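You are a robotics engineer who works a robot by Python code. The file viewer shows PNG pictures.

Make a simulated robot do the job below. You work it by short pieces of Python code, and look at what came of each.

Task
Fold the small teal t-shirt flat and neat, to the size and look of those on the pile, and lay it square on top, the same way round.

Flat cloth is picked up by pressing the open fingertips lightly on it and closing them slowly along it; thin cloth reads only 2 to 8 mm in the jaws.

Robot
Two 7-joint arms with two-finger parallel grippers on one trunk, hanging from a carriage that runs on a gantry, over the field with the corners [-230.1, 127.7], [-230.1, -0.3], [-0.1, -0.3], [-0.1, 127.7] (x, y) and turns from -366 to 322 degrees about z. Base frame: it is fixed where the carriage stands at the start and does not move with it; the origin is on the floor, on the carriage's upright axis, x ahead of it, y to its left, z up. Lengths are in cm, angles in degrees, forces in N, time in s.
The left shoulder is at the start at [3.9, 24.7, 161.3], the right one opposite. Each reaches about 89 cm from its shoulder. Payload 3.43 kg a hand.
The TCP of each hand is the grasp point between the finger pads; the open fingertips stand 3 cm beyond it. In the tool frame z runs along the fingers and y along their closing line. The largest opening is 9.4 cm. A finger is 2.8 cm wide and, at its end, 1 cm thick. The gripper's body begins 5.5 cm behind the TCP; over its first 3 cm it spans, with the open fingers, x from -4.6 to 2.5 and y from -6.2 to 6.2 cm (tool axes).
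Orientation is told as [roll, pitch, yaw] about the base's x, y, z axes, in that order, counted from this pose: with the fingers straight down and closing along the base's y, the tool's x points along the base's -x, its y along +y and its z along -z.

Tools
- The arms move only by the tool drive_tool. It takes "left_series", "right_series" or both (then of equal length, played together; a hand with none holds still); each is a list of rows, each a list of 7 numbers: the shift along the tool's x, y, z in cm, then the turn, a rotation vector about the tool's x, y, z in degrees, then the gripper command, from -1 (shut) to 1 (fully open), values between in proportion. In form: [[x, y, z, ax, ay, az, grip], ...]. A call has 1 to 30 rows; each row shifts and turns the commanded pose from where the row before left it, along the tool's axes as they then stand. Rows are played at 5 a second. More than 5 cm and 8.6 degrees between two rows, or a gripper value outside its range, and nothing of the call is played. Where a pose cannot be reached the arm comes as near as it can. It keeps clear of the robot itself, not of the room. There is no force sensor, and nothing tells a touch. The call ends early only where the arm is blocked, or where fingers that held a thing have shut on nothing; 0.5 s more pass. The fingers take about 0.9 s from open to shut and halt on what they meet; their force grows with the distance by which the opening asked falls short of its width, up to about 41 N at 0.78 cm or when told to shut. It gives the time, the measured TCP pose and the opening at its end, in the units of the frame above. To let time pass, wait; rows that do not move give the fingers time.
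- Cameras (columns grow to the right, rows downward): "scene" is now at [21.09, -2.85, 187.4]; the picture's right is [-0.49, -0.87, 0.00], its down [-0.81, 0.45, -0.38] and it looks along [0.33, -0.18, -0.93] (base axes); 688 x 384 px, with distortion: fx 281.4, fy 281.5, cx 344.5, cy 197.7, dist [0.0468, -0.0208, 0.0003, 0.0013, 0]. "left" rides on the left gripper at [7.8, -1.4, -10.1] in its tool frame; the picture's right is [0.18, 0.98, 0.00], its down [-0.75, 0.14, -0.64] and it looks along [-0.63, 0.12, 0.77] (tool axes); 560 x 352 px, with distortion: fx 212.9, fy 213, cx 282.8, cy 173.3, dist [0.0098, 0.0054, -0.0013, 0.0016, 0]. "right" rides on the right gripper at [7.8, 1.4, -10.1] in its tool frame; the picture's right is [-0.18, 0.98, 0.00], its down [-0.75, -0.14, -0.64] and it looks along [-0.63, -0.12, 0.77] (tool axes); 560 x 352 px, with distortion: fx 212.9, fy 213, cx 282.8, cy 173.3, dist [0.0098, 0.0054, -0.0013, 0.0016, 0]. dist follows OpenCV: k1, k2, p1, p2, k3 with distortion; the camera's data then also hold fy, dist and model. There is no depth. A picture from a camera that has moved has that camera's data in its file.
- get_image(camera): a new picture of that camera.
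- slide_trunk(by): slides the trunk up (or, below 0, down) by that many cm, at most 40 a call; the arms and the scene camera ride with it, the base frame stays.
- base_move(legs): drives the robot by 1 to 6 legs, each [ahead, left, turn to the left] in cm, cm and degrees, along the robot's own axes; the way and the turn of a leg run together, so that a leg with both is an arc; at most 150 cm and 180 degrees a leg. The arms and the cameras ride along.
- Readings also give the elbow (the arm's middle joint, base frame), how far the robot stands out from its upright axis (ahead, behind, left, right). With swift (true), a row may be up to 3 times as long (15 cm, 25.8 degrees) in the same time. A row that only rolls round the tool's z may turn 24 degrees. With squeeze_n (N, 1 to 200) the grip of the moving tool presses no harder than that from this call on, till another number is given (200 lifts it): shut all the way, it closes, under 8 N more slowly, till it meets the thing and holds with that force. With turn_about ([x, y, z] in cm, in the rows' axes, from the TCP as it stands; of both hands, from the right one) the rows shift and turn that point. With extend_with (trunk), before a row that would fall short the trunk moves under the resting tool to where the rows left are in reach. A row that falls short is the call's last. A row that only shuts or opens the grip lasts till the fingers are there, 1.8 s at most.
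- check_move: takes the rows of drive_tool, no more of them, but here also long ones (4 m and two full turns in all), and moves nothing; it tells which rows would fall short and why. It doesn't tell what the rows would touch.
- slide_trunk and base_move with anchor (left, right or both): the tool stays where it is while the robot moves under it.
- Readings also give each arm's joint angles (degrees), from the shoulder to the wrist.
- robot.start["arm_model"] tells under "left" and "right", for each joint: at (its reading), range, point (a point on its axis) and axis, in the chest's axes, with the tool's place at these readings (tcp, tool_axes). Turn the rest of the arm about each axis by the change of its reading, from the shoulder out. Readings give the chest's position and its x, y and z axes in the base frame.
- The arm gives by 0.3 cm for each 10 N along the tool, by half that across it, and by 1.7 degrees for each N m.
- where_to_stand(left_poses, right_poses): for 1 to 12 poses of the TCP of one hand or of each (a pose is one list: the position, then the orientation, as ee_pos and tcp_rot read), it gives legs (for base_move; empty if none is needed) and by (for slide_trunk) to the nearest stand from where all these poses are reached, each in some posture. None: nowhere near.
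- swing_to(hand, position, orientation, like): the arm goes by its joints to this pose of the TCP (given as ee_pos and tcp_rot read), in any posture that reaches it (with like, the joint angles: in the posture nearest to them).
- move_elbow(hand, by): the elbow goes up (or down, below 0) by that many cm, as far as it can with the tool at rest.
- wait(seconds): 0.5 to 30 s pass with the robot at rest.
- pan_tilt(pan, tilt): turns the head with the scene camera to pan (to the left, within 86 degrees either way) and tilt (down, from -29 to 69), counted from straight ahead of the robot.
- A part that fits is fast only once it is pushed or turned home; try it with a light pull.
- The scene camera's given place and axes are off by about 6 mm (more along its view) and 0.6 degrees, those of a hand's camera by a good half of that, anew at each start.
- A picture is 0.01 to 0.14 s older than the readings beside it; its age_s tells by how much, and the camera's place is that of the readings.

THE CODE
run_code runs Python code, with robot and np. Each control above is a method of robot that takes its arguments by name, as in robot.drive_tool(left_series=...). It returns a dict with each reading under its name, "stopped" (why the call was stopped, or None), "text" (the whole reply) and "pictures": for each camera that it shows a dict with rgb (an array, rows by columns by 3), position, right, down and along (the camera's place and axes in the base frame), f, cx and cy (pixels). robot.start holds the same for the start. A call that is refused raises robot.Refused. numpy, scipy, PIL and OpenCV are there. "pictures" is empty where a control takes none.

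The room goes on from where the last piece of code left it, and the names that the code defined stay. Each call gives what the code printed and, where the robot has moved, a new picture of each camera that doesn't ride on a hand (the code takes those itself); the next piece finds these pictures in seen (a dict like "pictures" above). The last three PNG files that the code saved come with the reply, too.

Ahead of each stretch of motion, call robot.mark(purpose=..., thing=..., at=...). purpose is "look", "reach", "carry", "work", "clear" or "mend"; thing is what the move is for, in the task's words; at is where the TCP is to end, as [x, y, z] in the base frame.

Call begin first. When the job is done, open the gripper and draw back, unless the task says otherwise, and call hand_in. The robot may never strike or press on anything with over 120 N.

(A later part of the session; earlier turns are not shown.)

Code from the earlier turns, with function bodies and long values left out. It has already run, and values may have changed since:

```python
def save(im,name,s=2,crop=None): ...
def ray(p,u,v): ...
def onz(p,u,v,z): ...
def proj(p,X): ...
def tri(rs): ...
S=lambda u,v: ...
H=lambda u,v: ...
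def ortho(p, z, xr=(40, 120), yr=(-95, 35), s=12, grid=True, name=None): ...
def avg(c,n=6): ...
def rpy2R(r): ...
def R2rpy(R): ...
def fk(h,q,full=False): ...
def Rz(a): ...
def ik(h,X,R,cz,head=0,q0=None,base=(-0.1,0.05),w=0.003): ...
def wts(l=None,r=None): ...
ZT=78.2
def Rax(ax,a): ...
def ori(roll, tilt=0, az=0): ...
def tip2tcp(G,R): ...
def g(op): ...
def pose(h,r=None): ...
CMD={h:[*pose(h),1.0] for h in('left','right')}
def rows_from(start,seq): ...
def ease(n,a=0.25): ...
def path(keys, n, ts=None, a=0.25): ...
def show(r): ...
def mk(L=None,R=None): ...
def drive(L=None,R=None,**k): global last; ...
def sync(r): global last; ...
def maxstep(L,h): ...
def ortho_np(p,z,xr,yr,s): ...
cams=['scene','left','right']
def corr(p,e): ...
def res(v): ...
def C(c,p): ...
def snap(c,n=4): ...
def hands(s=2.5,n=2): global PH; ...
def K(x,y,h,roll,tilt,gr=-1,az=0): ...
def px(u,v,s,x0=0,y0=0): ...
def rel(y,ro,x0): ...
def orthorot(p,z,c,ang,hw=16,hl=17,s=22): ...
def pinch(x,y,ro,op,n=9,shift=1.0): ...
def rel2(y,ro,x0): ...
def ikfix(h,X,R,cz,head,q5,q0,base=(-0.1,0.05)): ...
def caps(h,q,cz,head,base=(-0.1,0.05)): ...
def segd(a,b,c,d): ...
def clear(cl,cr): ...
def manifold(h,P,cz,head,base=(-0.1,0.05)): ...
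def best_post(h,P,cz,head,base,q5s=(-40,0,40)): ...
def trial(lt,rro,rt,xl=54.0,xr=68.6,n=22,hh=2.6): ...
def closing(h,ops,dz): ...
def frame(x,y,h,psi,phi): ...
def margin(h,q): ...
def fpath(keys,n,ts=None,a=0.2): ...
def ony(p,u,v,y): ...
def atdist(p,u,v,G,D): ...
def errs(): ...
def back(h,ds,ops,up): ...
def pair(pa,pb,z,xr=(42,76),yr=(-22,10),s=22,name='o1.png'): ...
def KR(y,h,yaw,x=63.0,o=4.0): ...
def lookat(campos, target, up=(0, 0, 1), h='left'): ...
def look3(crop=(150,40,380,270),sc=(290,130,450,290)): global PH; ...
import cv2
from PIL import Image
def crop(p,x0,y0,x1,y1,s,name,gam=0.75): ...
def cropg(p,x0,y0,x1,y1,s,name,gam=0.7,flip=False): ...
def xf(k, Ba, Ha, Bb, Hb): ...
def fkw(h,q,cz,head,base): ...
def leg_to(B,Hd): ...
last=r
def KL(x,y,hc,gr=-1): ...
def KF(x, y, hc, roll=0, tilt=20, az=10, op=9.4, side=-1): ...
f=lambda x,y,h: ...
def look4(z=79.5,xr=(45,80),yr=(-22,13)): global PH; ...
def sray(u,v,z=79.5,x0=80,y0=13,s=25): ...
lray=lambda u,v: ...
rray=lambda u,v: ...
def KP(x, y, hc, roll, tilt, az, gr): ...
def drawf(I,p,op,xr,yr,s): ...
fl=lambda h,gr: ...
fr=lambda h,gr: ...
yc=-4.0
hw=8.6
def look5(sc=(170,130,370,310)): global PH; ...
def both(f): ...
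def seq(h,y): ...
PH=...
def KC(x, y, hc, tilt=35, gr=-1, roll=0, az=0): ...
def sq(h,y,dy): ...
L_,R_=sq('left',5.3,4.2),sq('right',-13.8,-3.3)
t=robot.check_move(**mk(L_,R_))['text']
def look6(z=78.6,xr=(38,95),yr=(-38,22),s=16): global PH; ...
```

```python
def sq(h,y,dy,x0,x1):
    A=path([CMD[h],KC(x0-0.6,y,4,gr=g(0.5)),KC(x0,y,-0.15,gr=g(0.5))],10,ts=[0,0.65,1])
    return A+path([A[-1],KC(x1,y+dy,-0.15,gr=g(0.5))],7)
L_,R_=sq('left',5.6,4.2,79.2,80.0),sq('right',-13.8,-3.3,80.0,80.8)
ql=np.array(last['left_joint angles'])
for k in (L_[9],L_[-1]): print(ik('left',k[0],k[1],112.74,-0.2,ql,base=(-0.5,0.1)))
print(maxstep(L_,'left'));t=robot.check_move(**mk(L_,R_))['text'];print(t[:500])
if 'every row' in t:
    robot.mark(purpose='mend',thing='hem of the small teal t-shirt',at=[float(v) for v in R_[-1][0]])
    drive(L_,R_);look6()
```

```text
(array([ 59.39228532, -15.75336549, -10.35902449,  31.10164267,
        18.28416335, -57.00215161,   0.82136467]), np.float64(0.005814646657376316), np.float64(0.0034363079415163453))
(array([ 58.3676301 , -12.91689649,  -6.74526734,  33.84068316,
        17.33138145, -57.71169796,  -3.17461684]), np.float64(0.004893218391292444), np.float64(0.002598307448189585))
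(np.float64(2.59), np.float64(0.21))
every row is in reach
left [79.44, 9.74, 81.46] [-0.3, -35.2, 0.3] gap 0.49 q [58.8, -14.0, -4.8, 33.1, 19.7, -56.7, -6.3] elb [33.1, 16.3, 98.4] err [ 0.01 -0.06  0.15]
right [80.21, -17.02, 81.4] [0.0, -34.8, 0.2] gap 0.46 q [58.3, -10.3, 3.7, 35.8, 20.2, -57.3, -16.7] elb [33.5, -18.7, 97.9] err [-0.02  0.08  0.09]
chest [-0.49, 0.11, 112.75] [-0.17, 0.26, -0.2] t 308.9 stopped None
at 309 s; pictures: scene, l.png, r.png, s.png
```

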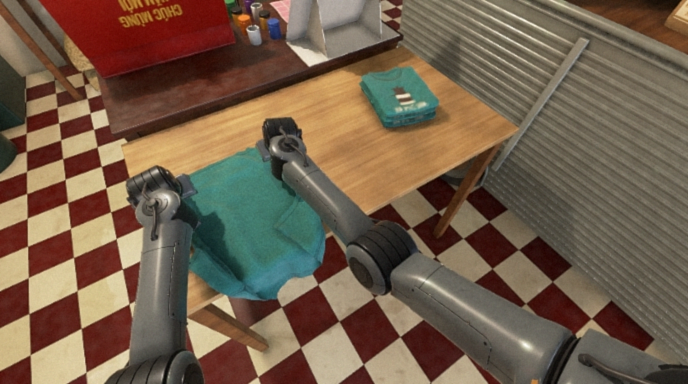

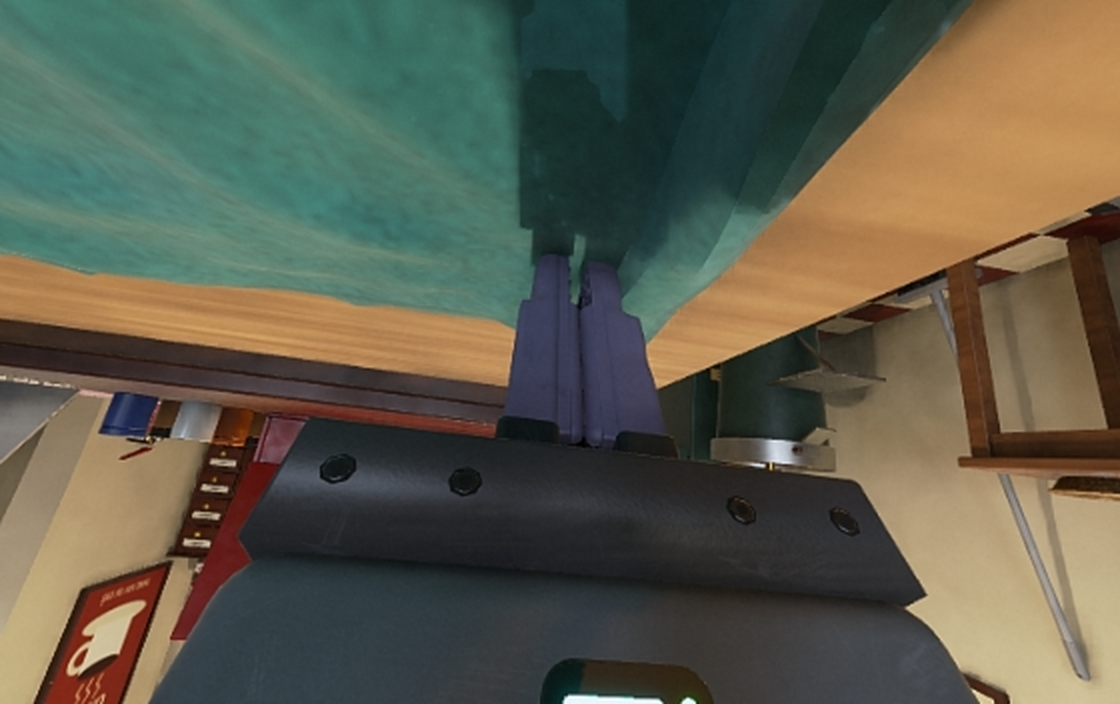

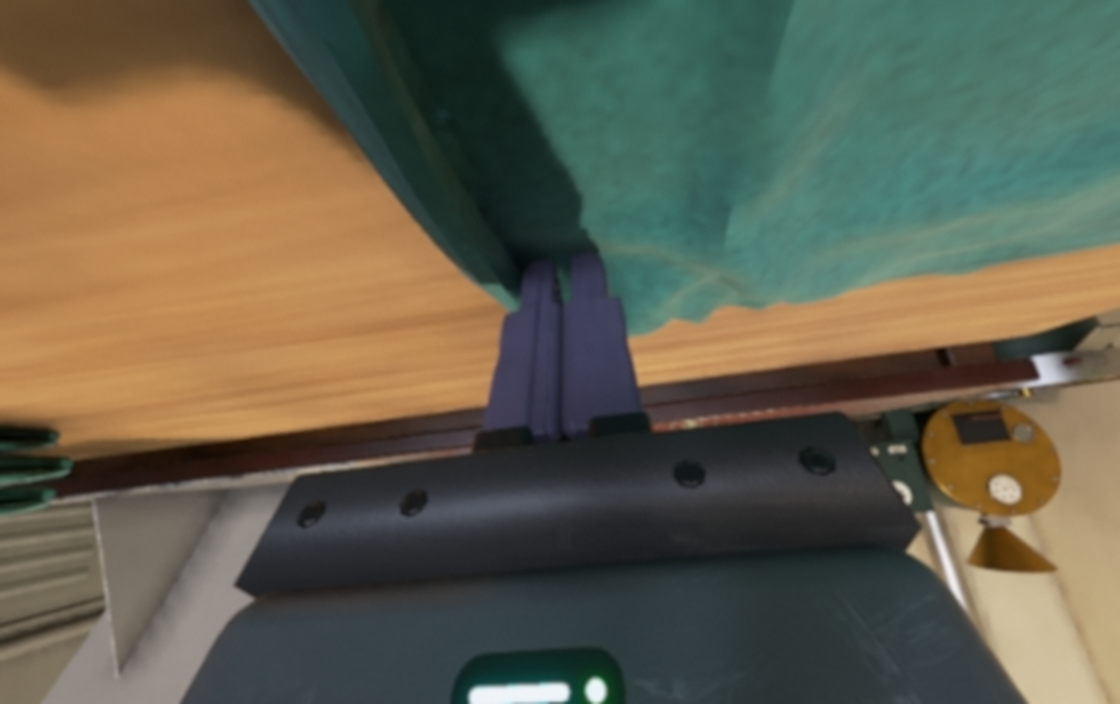

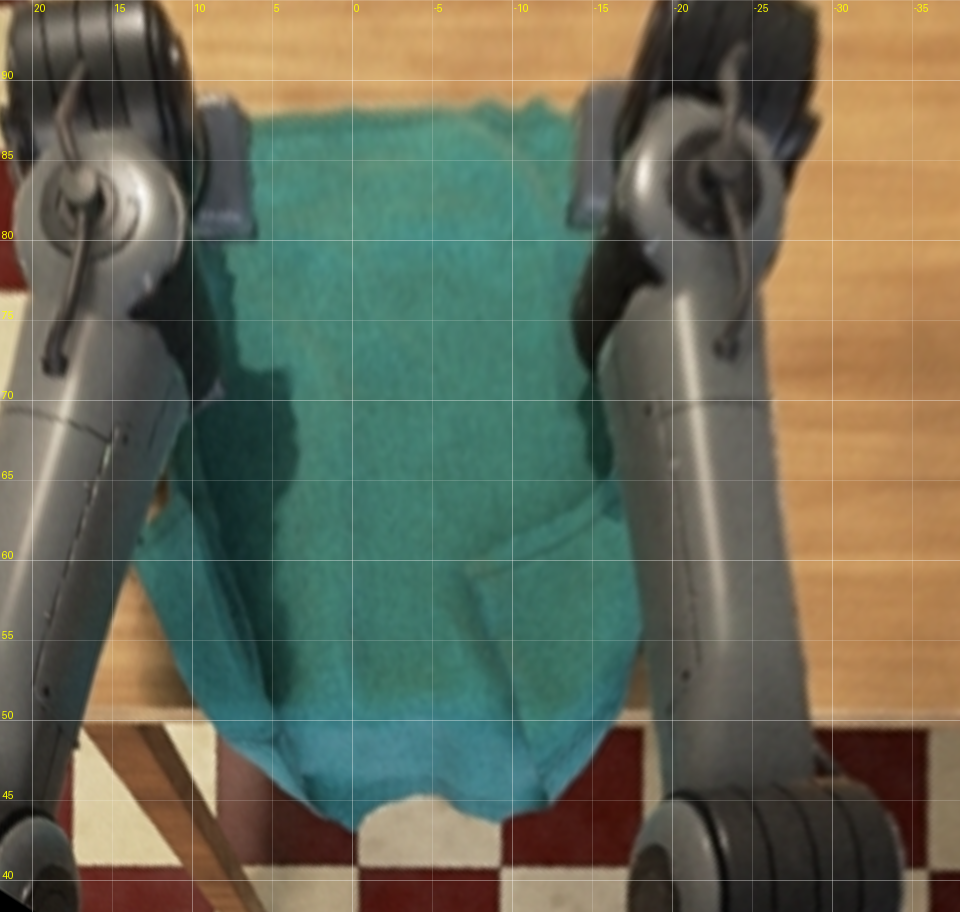

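```python
Bn=np.array([-10.0,0.1]);Hn=8.0
bnow=np.array(last['robot x, y, heading'])
kl=xf(K(52,14,5,0,30,g(0.5),0),Bn,Hn,bnow[:2],bnow[2]);kr=xf(K(52,-14,5,0,30,g(4.0),0),Bn,Hn,bnow[:2],bnow[2])
print(kl[0],kr[0])
L_=path([CMD['left'],KC(79,9.9,3.5,gr=g(0.5)),kl],10,ts=[0,0.25,1]);R_=path([CMD['right'],KC(79.8,-17.2,3.5,gr=g(0.5)),kr],10,ts=[0,0.25,1])
print(maxstep(L_,'left'),maxstep(R_,'right'));t=robot.check_move(**mk(L_,R_))['text'];print(t[:500])
if 'every row' in t:
    robot.mark(purpose='reach',thing='sleeves of the small teal t-shirt',at=[56,-9,81.5])
    drive(L_,R_)
    r=robot.slide_trunk(by=10);sync(r)
    r=robot.base_move(legs=[leg_to(Bn,Hn)]);sync(r);show(r)
    look6()
```

```text
[61.69400415  5.38883912 85.79807621] [ 57.700394   -22.32489534  85.79807621]
(np.float64(3.85), np.float64(1.58)) (np.float64(4.97), np.float64(1.58))
every row is in reach
left [61.58, 5.38, 85.7] [0.1, -29.9, -8.2] gap 0.49 q [33.9, -3.6, -31.4, 90.0, 36.9, -94.2, -12.3] elb [24.5, 20.9, 86.2] err [-0.11 -0.01 -0.1 ]
right [57.5, -22.3, 85.75] [-0.3, -29.9, -8.0] gap 4.07 q [24.8, 12.9, -22.0, 107.0, 34.2, -101.1, -3.7] elb [20.0, -31.0, 83.7] err [-0.2   0.02 -0.05]
chest [-0.57, 0.1, 112.72] [-0.17, 0.26, -0.2] t 312.4 stopped None
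left [50.44, 14.17, 95.73] [0.1, -29.9, 0.0] gap 0.49 q [34.0, -3.7, -31.7, 89.7, 38.7, -94.1, -13.7] elb [11.5, 24.2, 96.4] err [0. 0. 0.]
right [50.36, -13.8, 95.76] [-0.2, -29.9, 0.2] gap 4.07 q [24.8, 12.9, -22.2, 106.8, 34.9, -100.9, -4.1] elb [14.4, -27.7, 93.8] err [0. 0. 0.]
chest [-10.36, 0.07, 122.81] [-10.57, 0.1, 8.4] t 315.9 stopped None
at 316 s; pictures: scene, l.png, r.png, s.png
```

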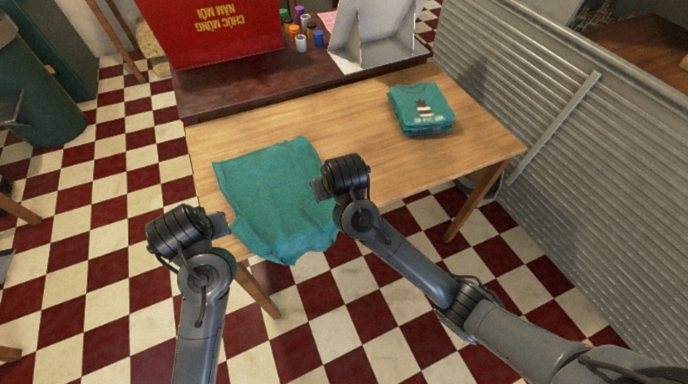

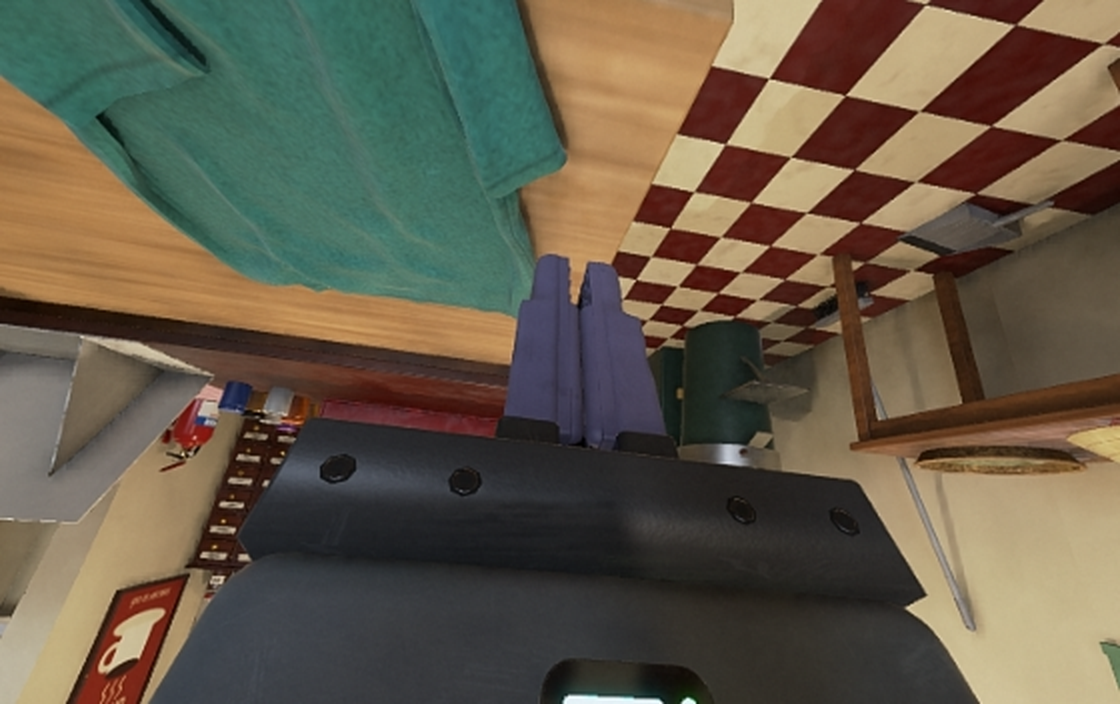

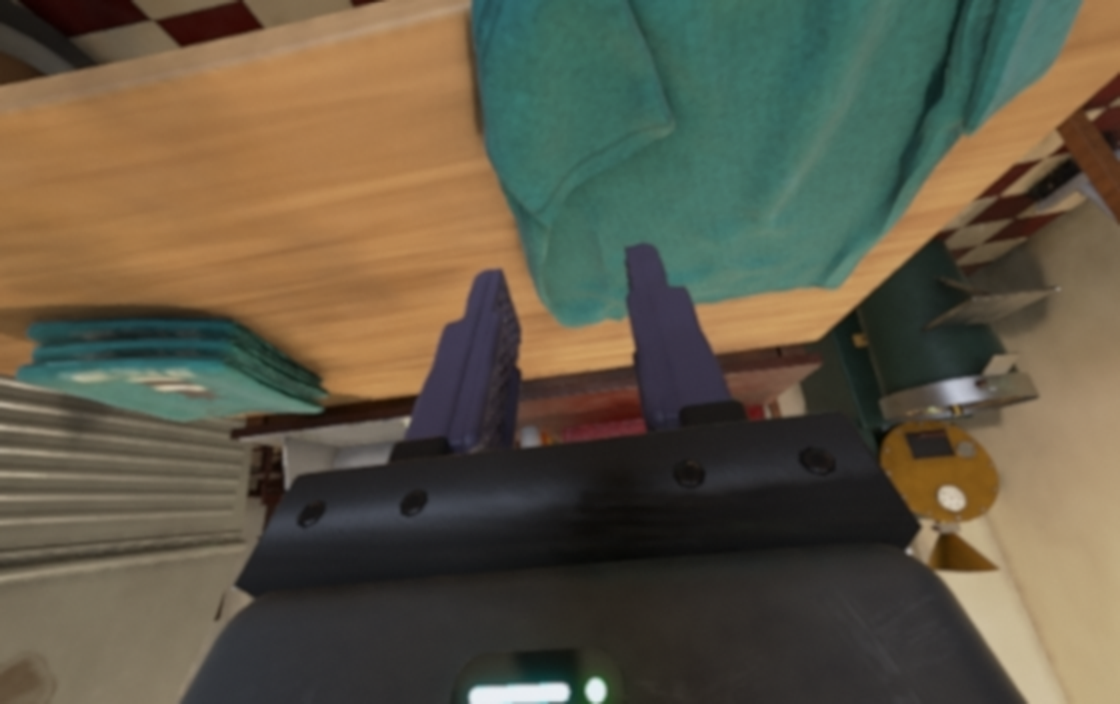

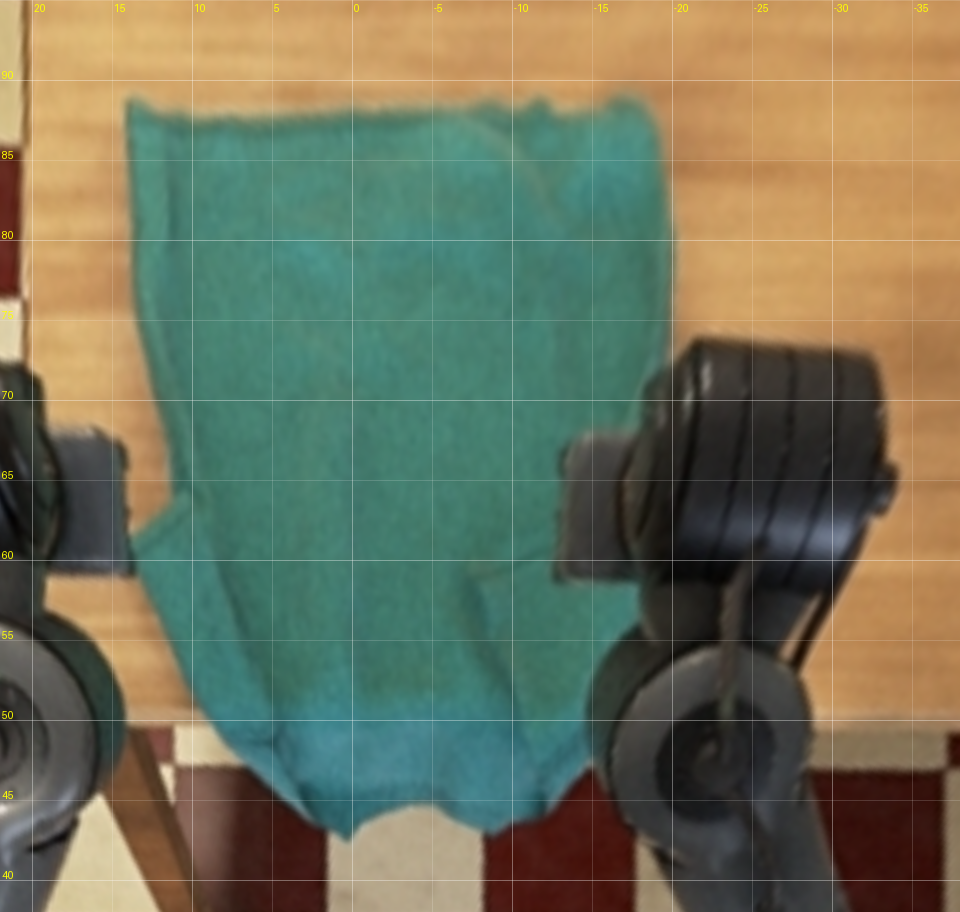

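```python
PH={c:snap(c,6) for c in cams}
cropg(PH['left'],170,0,310,165,8,'l.png',gam=0.8,flip=True)
def enh(I,k=2.2):
    a=np.asarray(I).astype(np.float32);m=cv2.GaussianBlur(a,(0,0),25);return Image.fromarray(np.clip(m+(a-m)*k+10,0,255).astype(np.uint8))
a=ortho(PH['left'],79.0,(44,72),(-22,16),30);b=ortho(PH['right'],79.0,(44,72),(-22,16),30)
enh(a).save('r.png');enh(b).save('s.png')
```

```text
at 316 s; pictures: l.png, r.png, s.png
```

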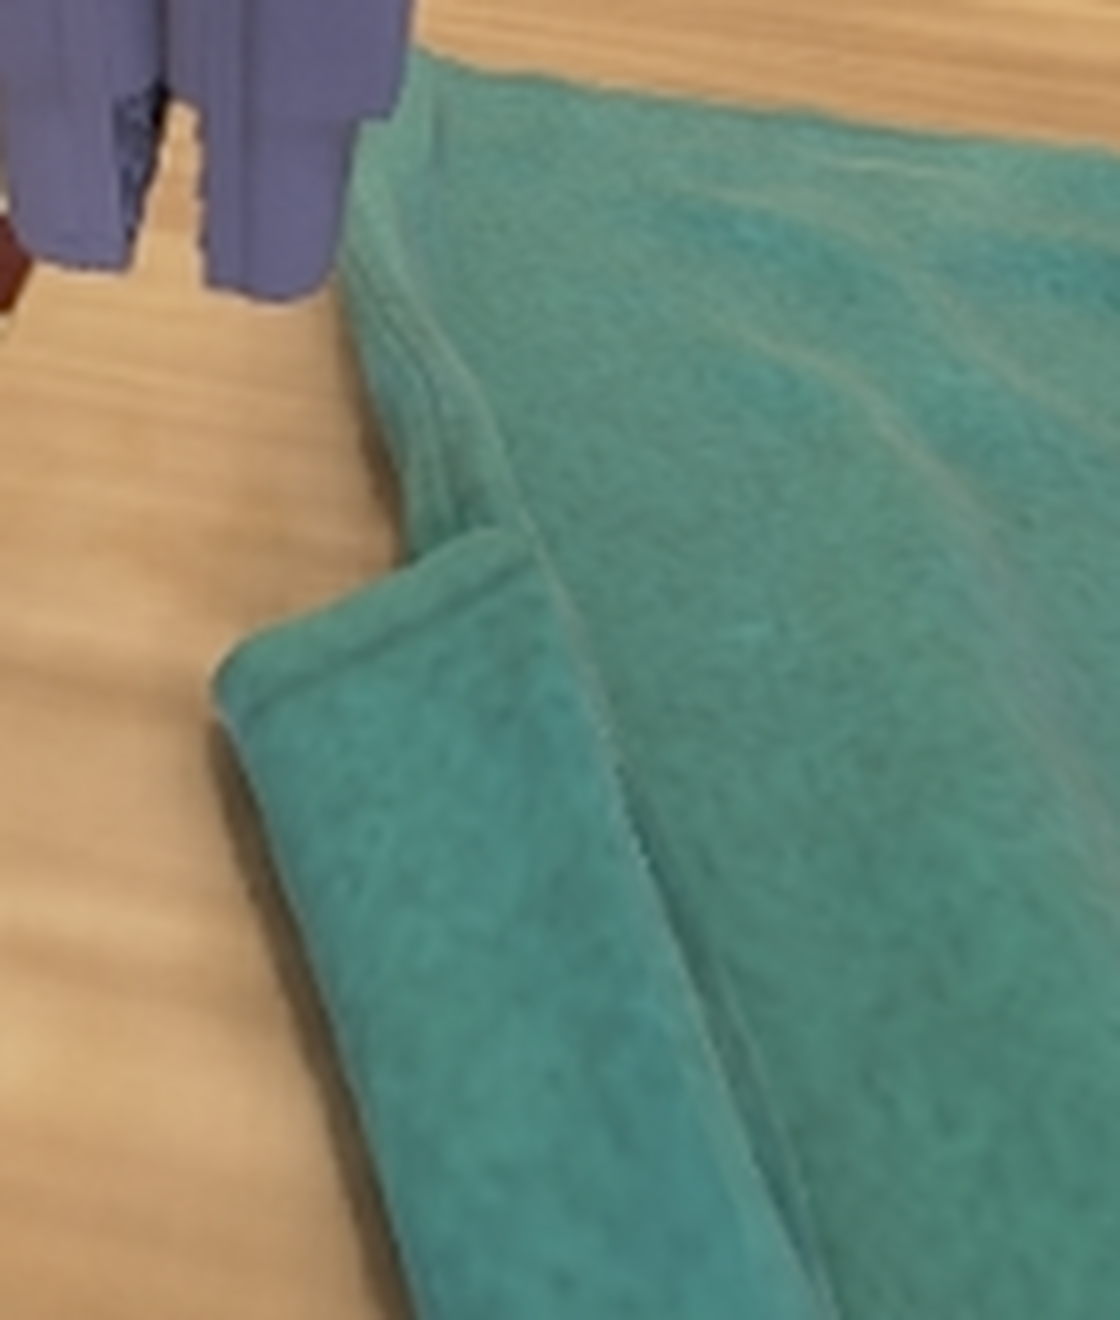

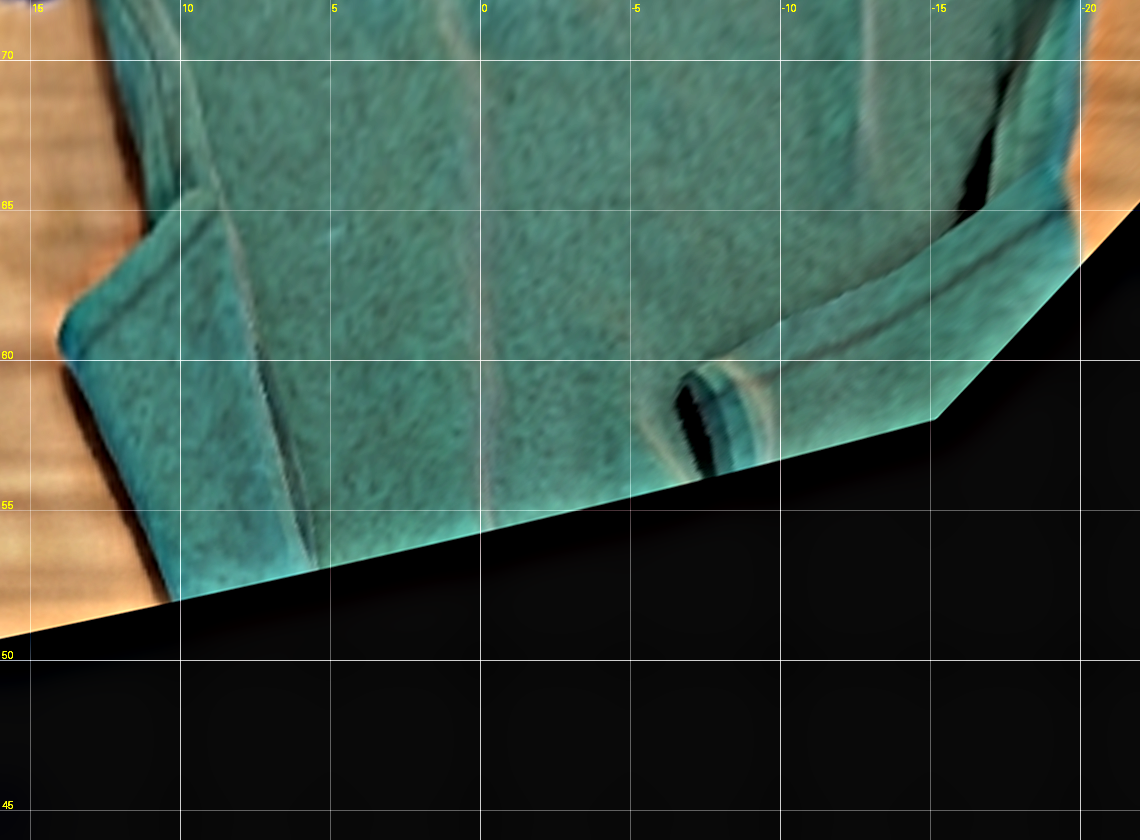

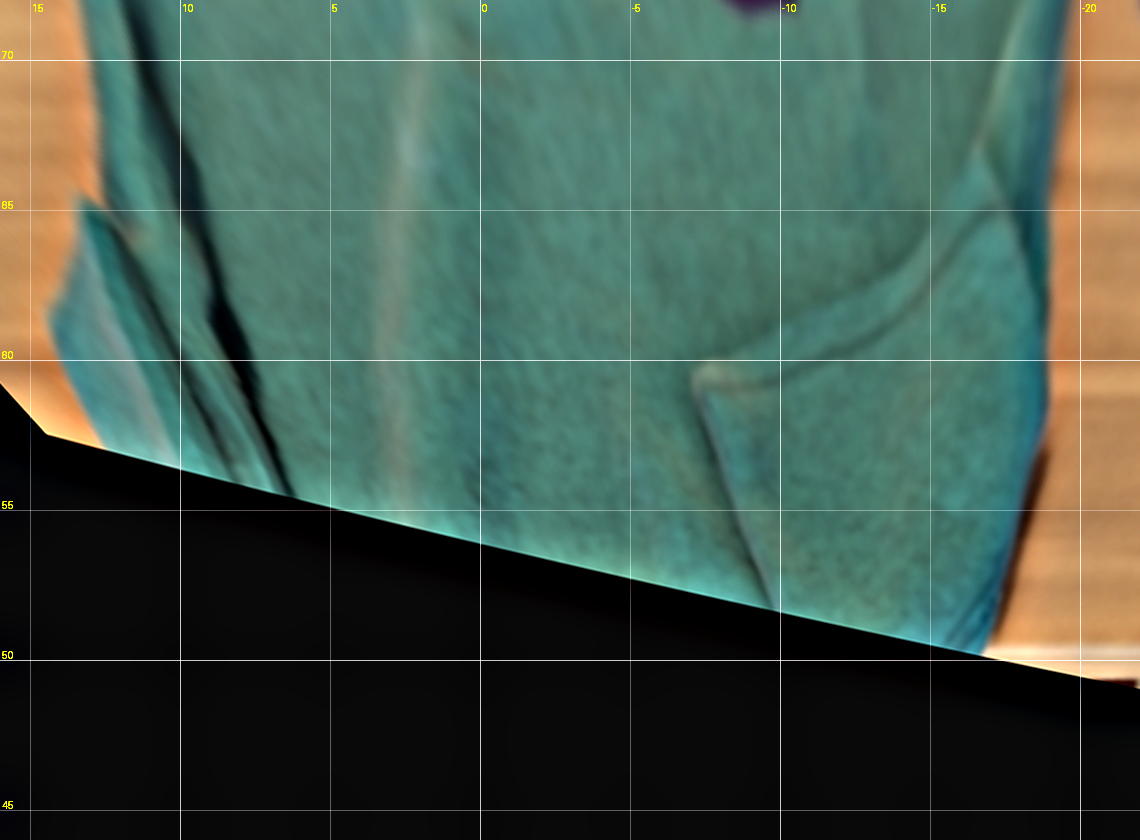

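```python
def KF2(x,y,hc,R,op,side):
    # inner face of the finger on `side` (tool y sign) over (x,y), its lowest corner at height hc
    c=R@np.array([0,side*op/2,3.0])
    low=min((R@np.array([sx*1.4,side*(op/2+0.5+sy*0.5),3.0]))[2] for sx in(-1,1) for sy in (-1,1))
    oth=min((R@np.array([sx*1.4,-side*(op/2+0.5+sy*0.5),3.0]))[2] for sx in(-1,1) for sy in (-1,1))
    KF2.other=oth-low
    return (np.array([x-c[0],y-c[1],ZT+hc-low]),R,g(op))
E=np.array([57.3,-7.9]);n=np.array([0.34,-0.94]);Pn=E+2.3*n
for az in (35,40,45,50):
    Rr=ori(20,13,az);k=KF2(*Pn,0.15,Rr,3.4,-1);print(az,round(KF2.other,2),k[0].round(2))
Rr=ori(20,13,45)
R_=path([CMD['right'],KF2(*Pn,2.2,Rr,3.4,-1)],10)
print(maxstep(R_,'right'));t=robot.check_move(**mk(None,R_+[KF2(*Pn,0.15,Rr,3.4,-1)]))['text'];print(t[:500])
if 'every row' in t:
    robot.mark(purpose='reach',thing='right sleeve of the small teal t-shirt',at=[float(v) for v in KF2(*Pn,0.15,Rr,3.4,-1)[0]])
    drive(None,R_);look6()
```

```text
35 0.26 [56.94 -8.86 81.73]
40 0.34 [56.97 -8.91 81.78]
45 0.42 [57.01 -8.95 81.82]
50 0.49 [57.05 -9.   81.85]
(np.float64(1.79), np.float64(3.52))
every row is in reach
left [50.35, 14.19, 95.71] [0.1, -29.9, 0.0] gap 0.49 q [34.1, -3.7, -31.7, 89.7, 38.7, -94.1, -13.7] elb [11.4, 24.2, 96.4] err [-0.09  0.02 -0.02]
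right [56.89, -8.96, 83.84] [5.7, -11.9, 19.3] gap 3.46 q [36.2, -7.5, 0.6, 66.9, 20.0, -92.4, -28.4] elb [18.5, -16.2, 97.5] err [-0.12 -0.01 -0.03]
chest [-10.43, 0.08, 122.81] [-10.6, 0.1, 8.4] t 318.3 stopped None
at 318 s; pictures: scene, l.png, r.png, s.png
```

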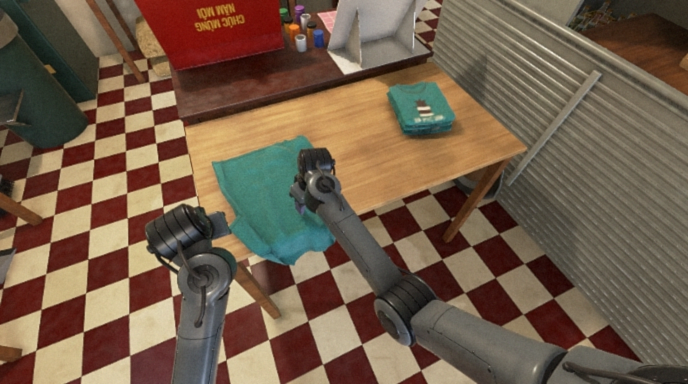

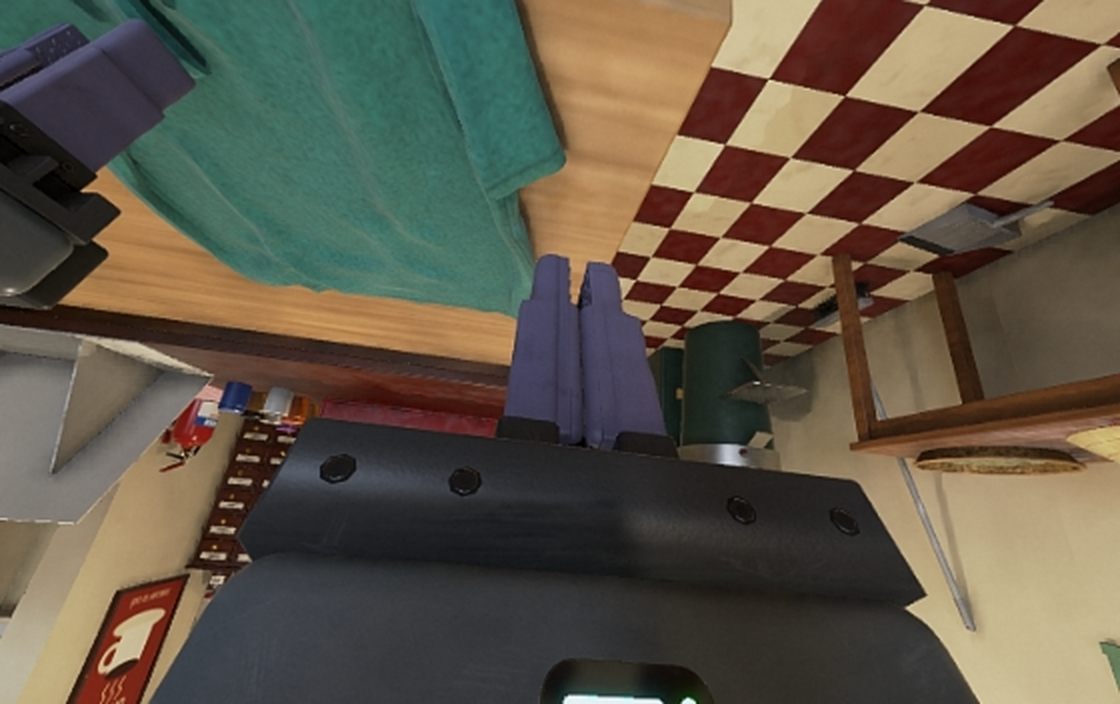

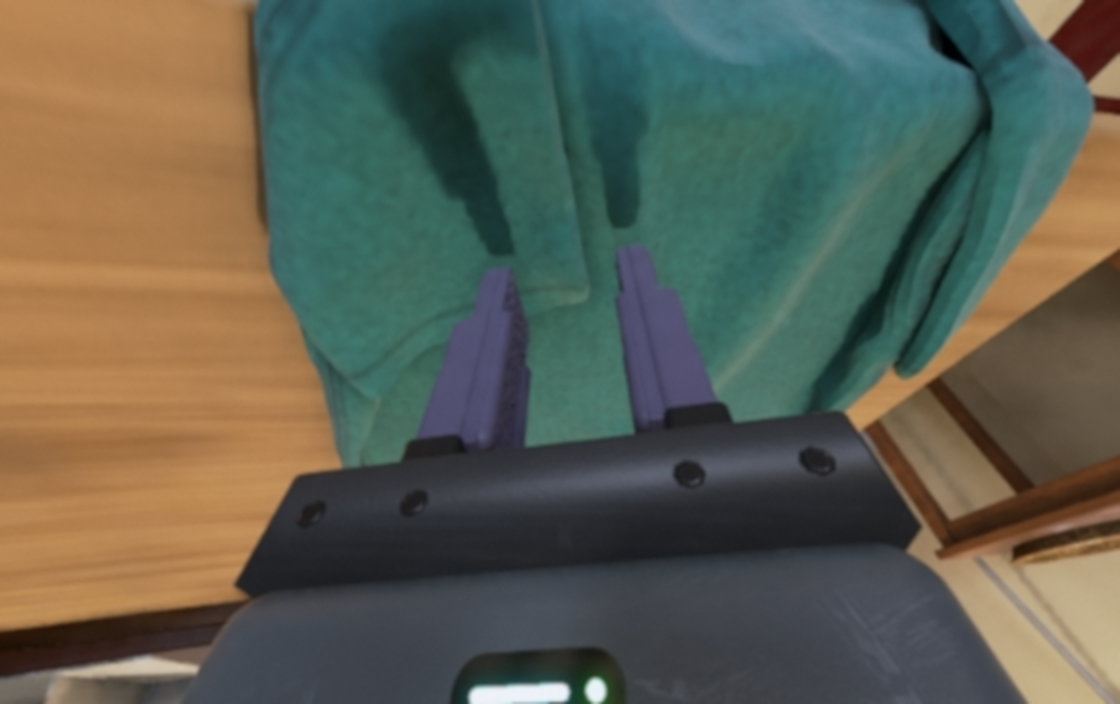

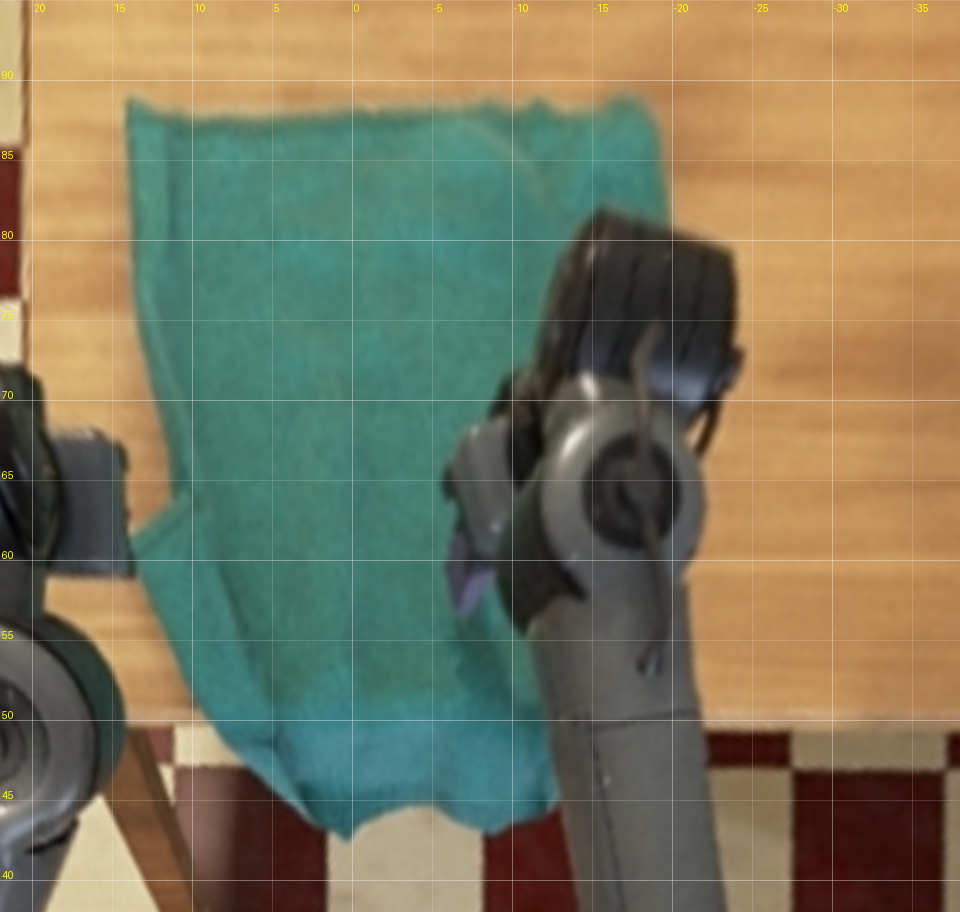

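```python
A=path([CMD['right'],KF2(*Pn,0.15,Rr,3.4,-1)],3)
B=[KF2(*Pn,h,Rr,o,-1) for o,h in((2.9,0.15),(2.4,0.15),(1.9,0.17),(1.35,0.2))]
k=KF2(*Pn,0.27,Rr,0.5,-1);B+=[(k[0],k[1],-1),(k[0]+[0,0,0.01],k[1],-1)]
robot.mark(purpose='reach',thing='right sleeve of the small teal t-shirt',at=[float(v) for v in B[-1][0]])
drive(None,A+B)
p0=snap('right',2);save(p0['rgb'],'r0.png',2)
R_=path([CMD['right'],(CMD['right'][0]+[-1.0,-0.5,4.5],ori(15,20,20),-1)],5)
robot.mark(purpose='work',thing='right side of the small teal t-shirt',at=[float(v) for v in R_[-1][0]])
drive(None,R_);look6()
```

```text
left [50.37, 14.18, 95.72] [0.1, -29.9, 0.0] gap 0.49 q [34.0, -3.7, -31.7, 89.7, 38.7, -94.1, -13.7] elb [11.4, 24.2, 96.4] err [-0.07  0.01 -0.01]
right [57.45, -10.35, 81.81] [5.6, -11.9, 19.3] gap 0.27 q [36.4, -7.3, 3.6, 63.7, 18.4, -89.2, -29.5] elb [18.7, -16.5, 97.6] err [-0.07 -0.04  0.  ]
chest [-10.42, 0.07, 122.81] [-10.6, 0.1, 8.4] t 320.3 stopped None
left [50.36, 14.18, 95.72] [0.0, -29.9, 0.0] gap 0.49 q [34.1, -3.7, -31.7, 89.7, 38.7, -94.1, -13.7] elb [11.5, 24.2, 96.4] err [-0.08  0.01 -0.01]
right [56.38, -10.81, 86.25] [1.6, -19.7, 14.9] gap 0.27 q [30.2, -4.7, -3.9, 79.3, 23.3, -90.1, -24.9] elb [16.1, -18.0, 95.2] err [-0.14 -0.   -0.06]
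chest [-10.42, 0.08, 122.81] [-10.6, 0.1, 8.4] t 322.0 stopped None
at 322 s; pictures: scene, l.png, r.png, s.png
```

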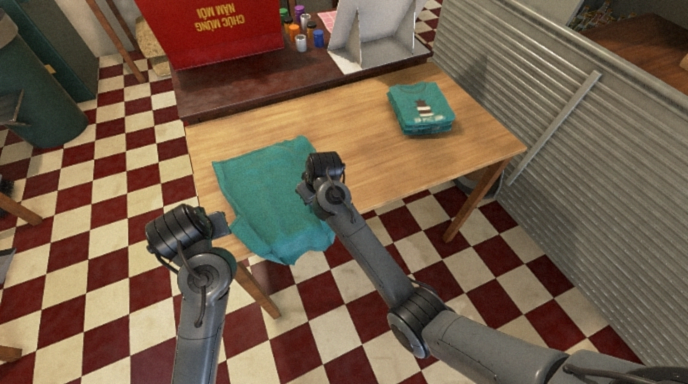

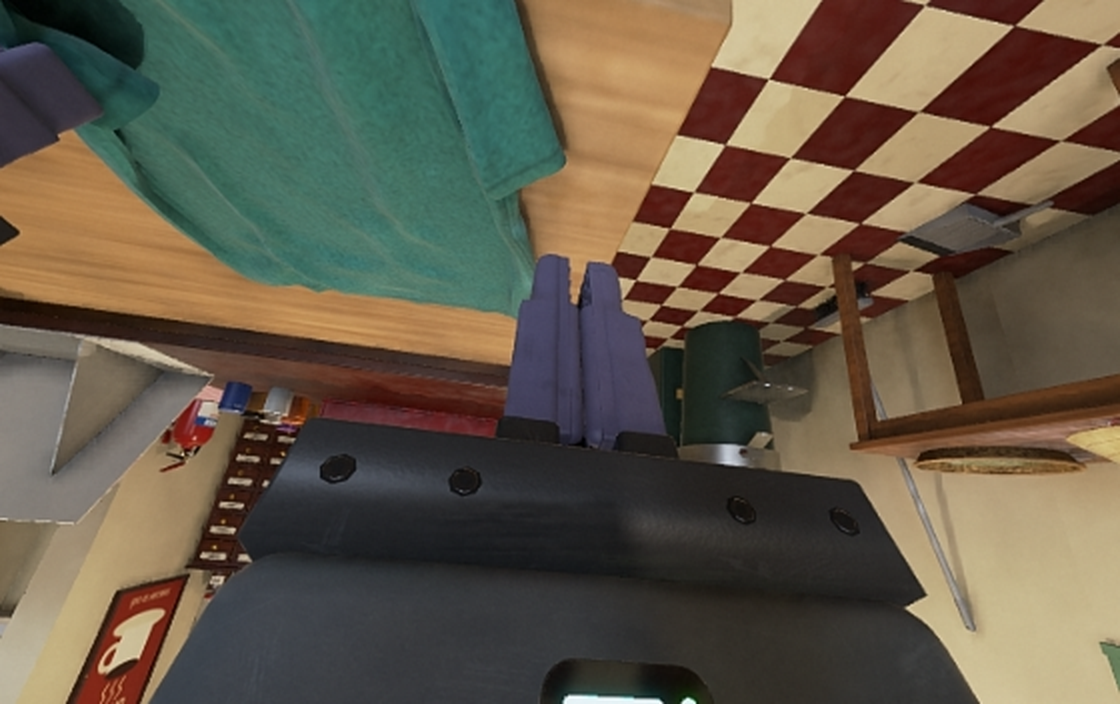

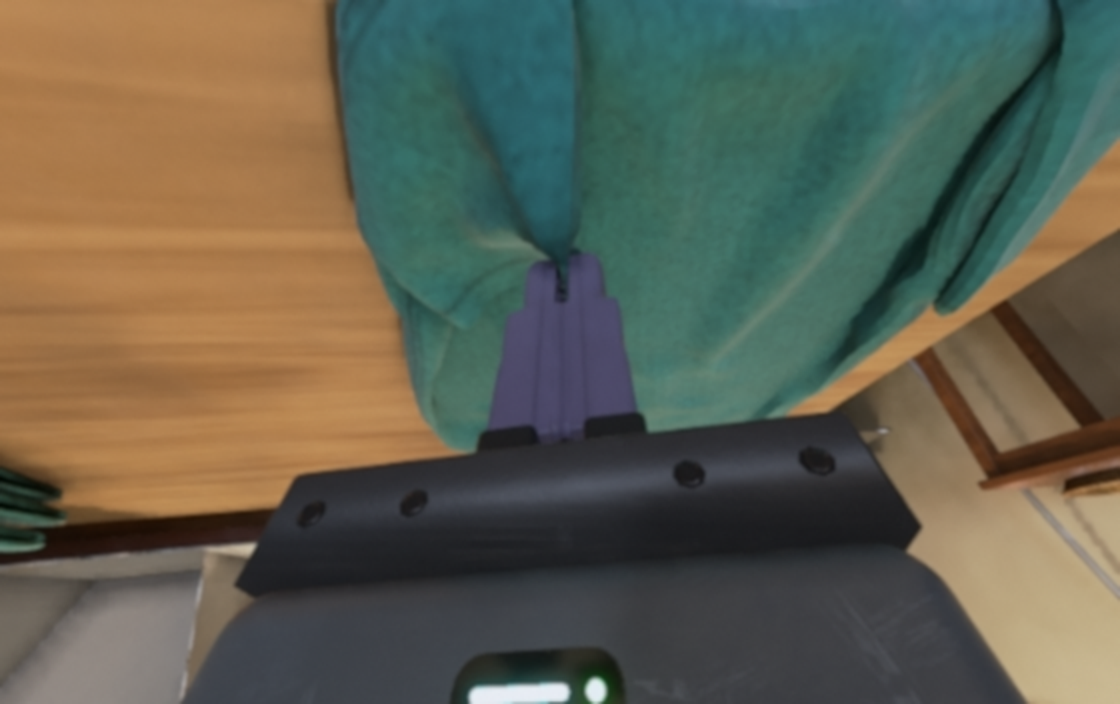

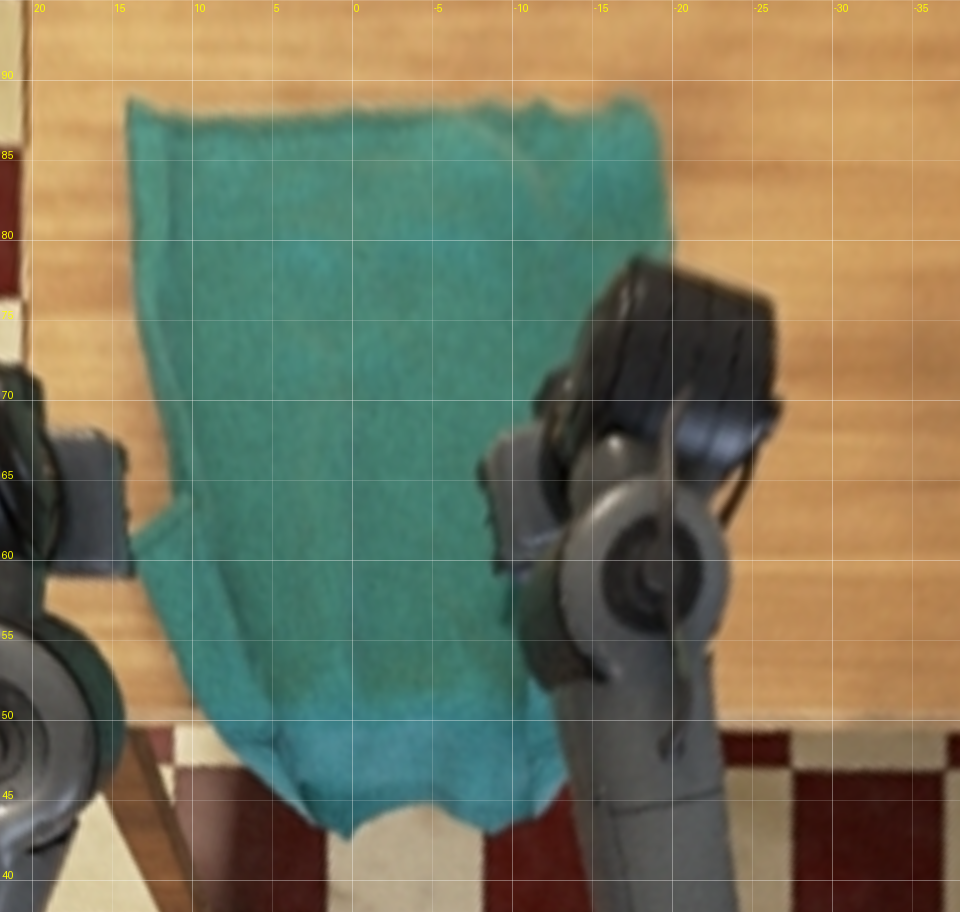

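```python
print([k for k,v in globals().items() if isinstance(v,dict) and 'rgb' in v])
p0=dict(robot.start['pictures']['scene'])
for k in ('position','right','down','along'): p0[k]=np.array(p0[k],float)
p0.setdefault('fy',PH['scene']['fy']);p0.setdefault('dist',PH['scene']['dist'])
ortho(p0,78.3,(42,112),(-50,22),15,name='s.png')
```

```text
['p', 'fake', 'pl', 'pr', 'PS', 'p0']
at 322 s; pictures: s.png
```

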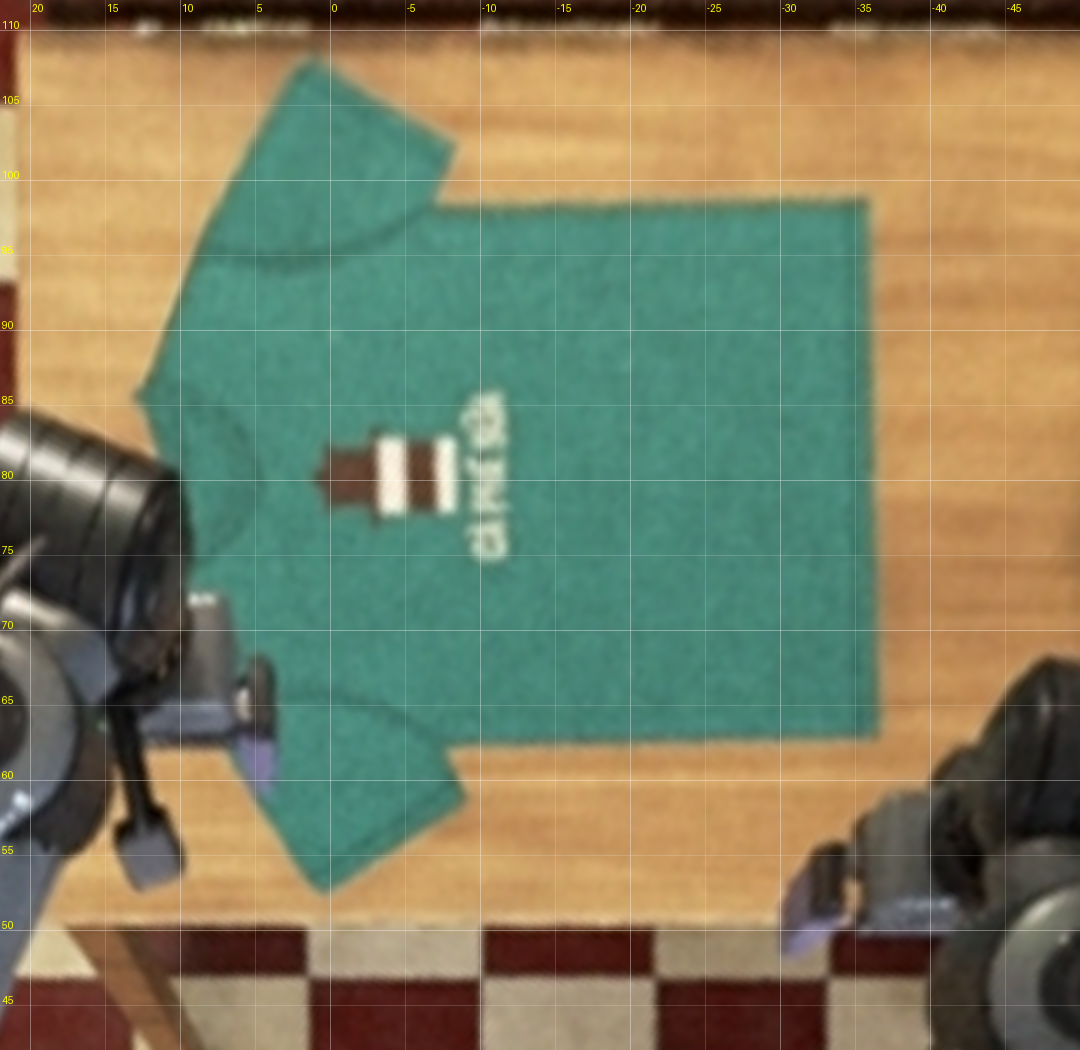

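```python
R_=path([CMD['right'],K(53.5,-11.5,12.5,15,35,-1,15),K(52.5,-5.5,12.5,35,35,-1,5),K(52.5,-0.3,6.0,52,32,-1,-5)],15,ts=[0,1,1.8,2.8])
L_=path([CMD['left'],K(54,23,15,0,30,g(3.2),-10)],15)
print(maxstep(R_,'right'));t=robot.check_move(**mk(L_,R_))['text'];print(t[:500])
if 'every row' in t:
    robot.mark(purpose='work',thing='right side of the small teal t-shirt',at=[float(v) for v in R_[-1][0]])
    drive(L_,R_);look6()
```

```text
(np.float64(2.33), np.float64(6.51))
every row is in reach
left [52.41, 23.24, 95.8] [-6.0, -29.6, 1.8] gap 3.19 q [33.1, -8.5, -9.0, 88.1, 31.2, -92.4, -27.1] elb [11.4, 22.5, 96.5] err [-0.11 -0.02  0.  ]
right [50.83, -0.21, 86.75] [-27.7, -16.9, 56.1] gap 0.27 q [28.9, 7.9, -39.8, 89.6, 16.1, -87.0, -21.7] elb [15.7, -23.7, 94.4] err [-0.09 -0.05  0.01]
chest [-10.42, 0.07, 122.81] [-10.6, 0.1, 8.4] t 325.8 stopped None
at 326 s; pictures: scene, l.png, r.png, s.png
```

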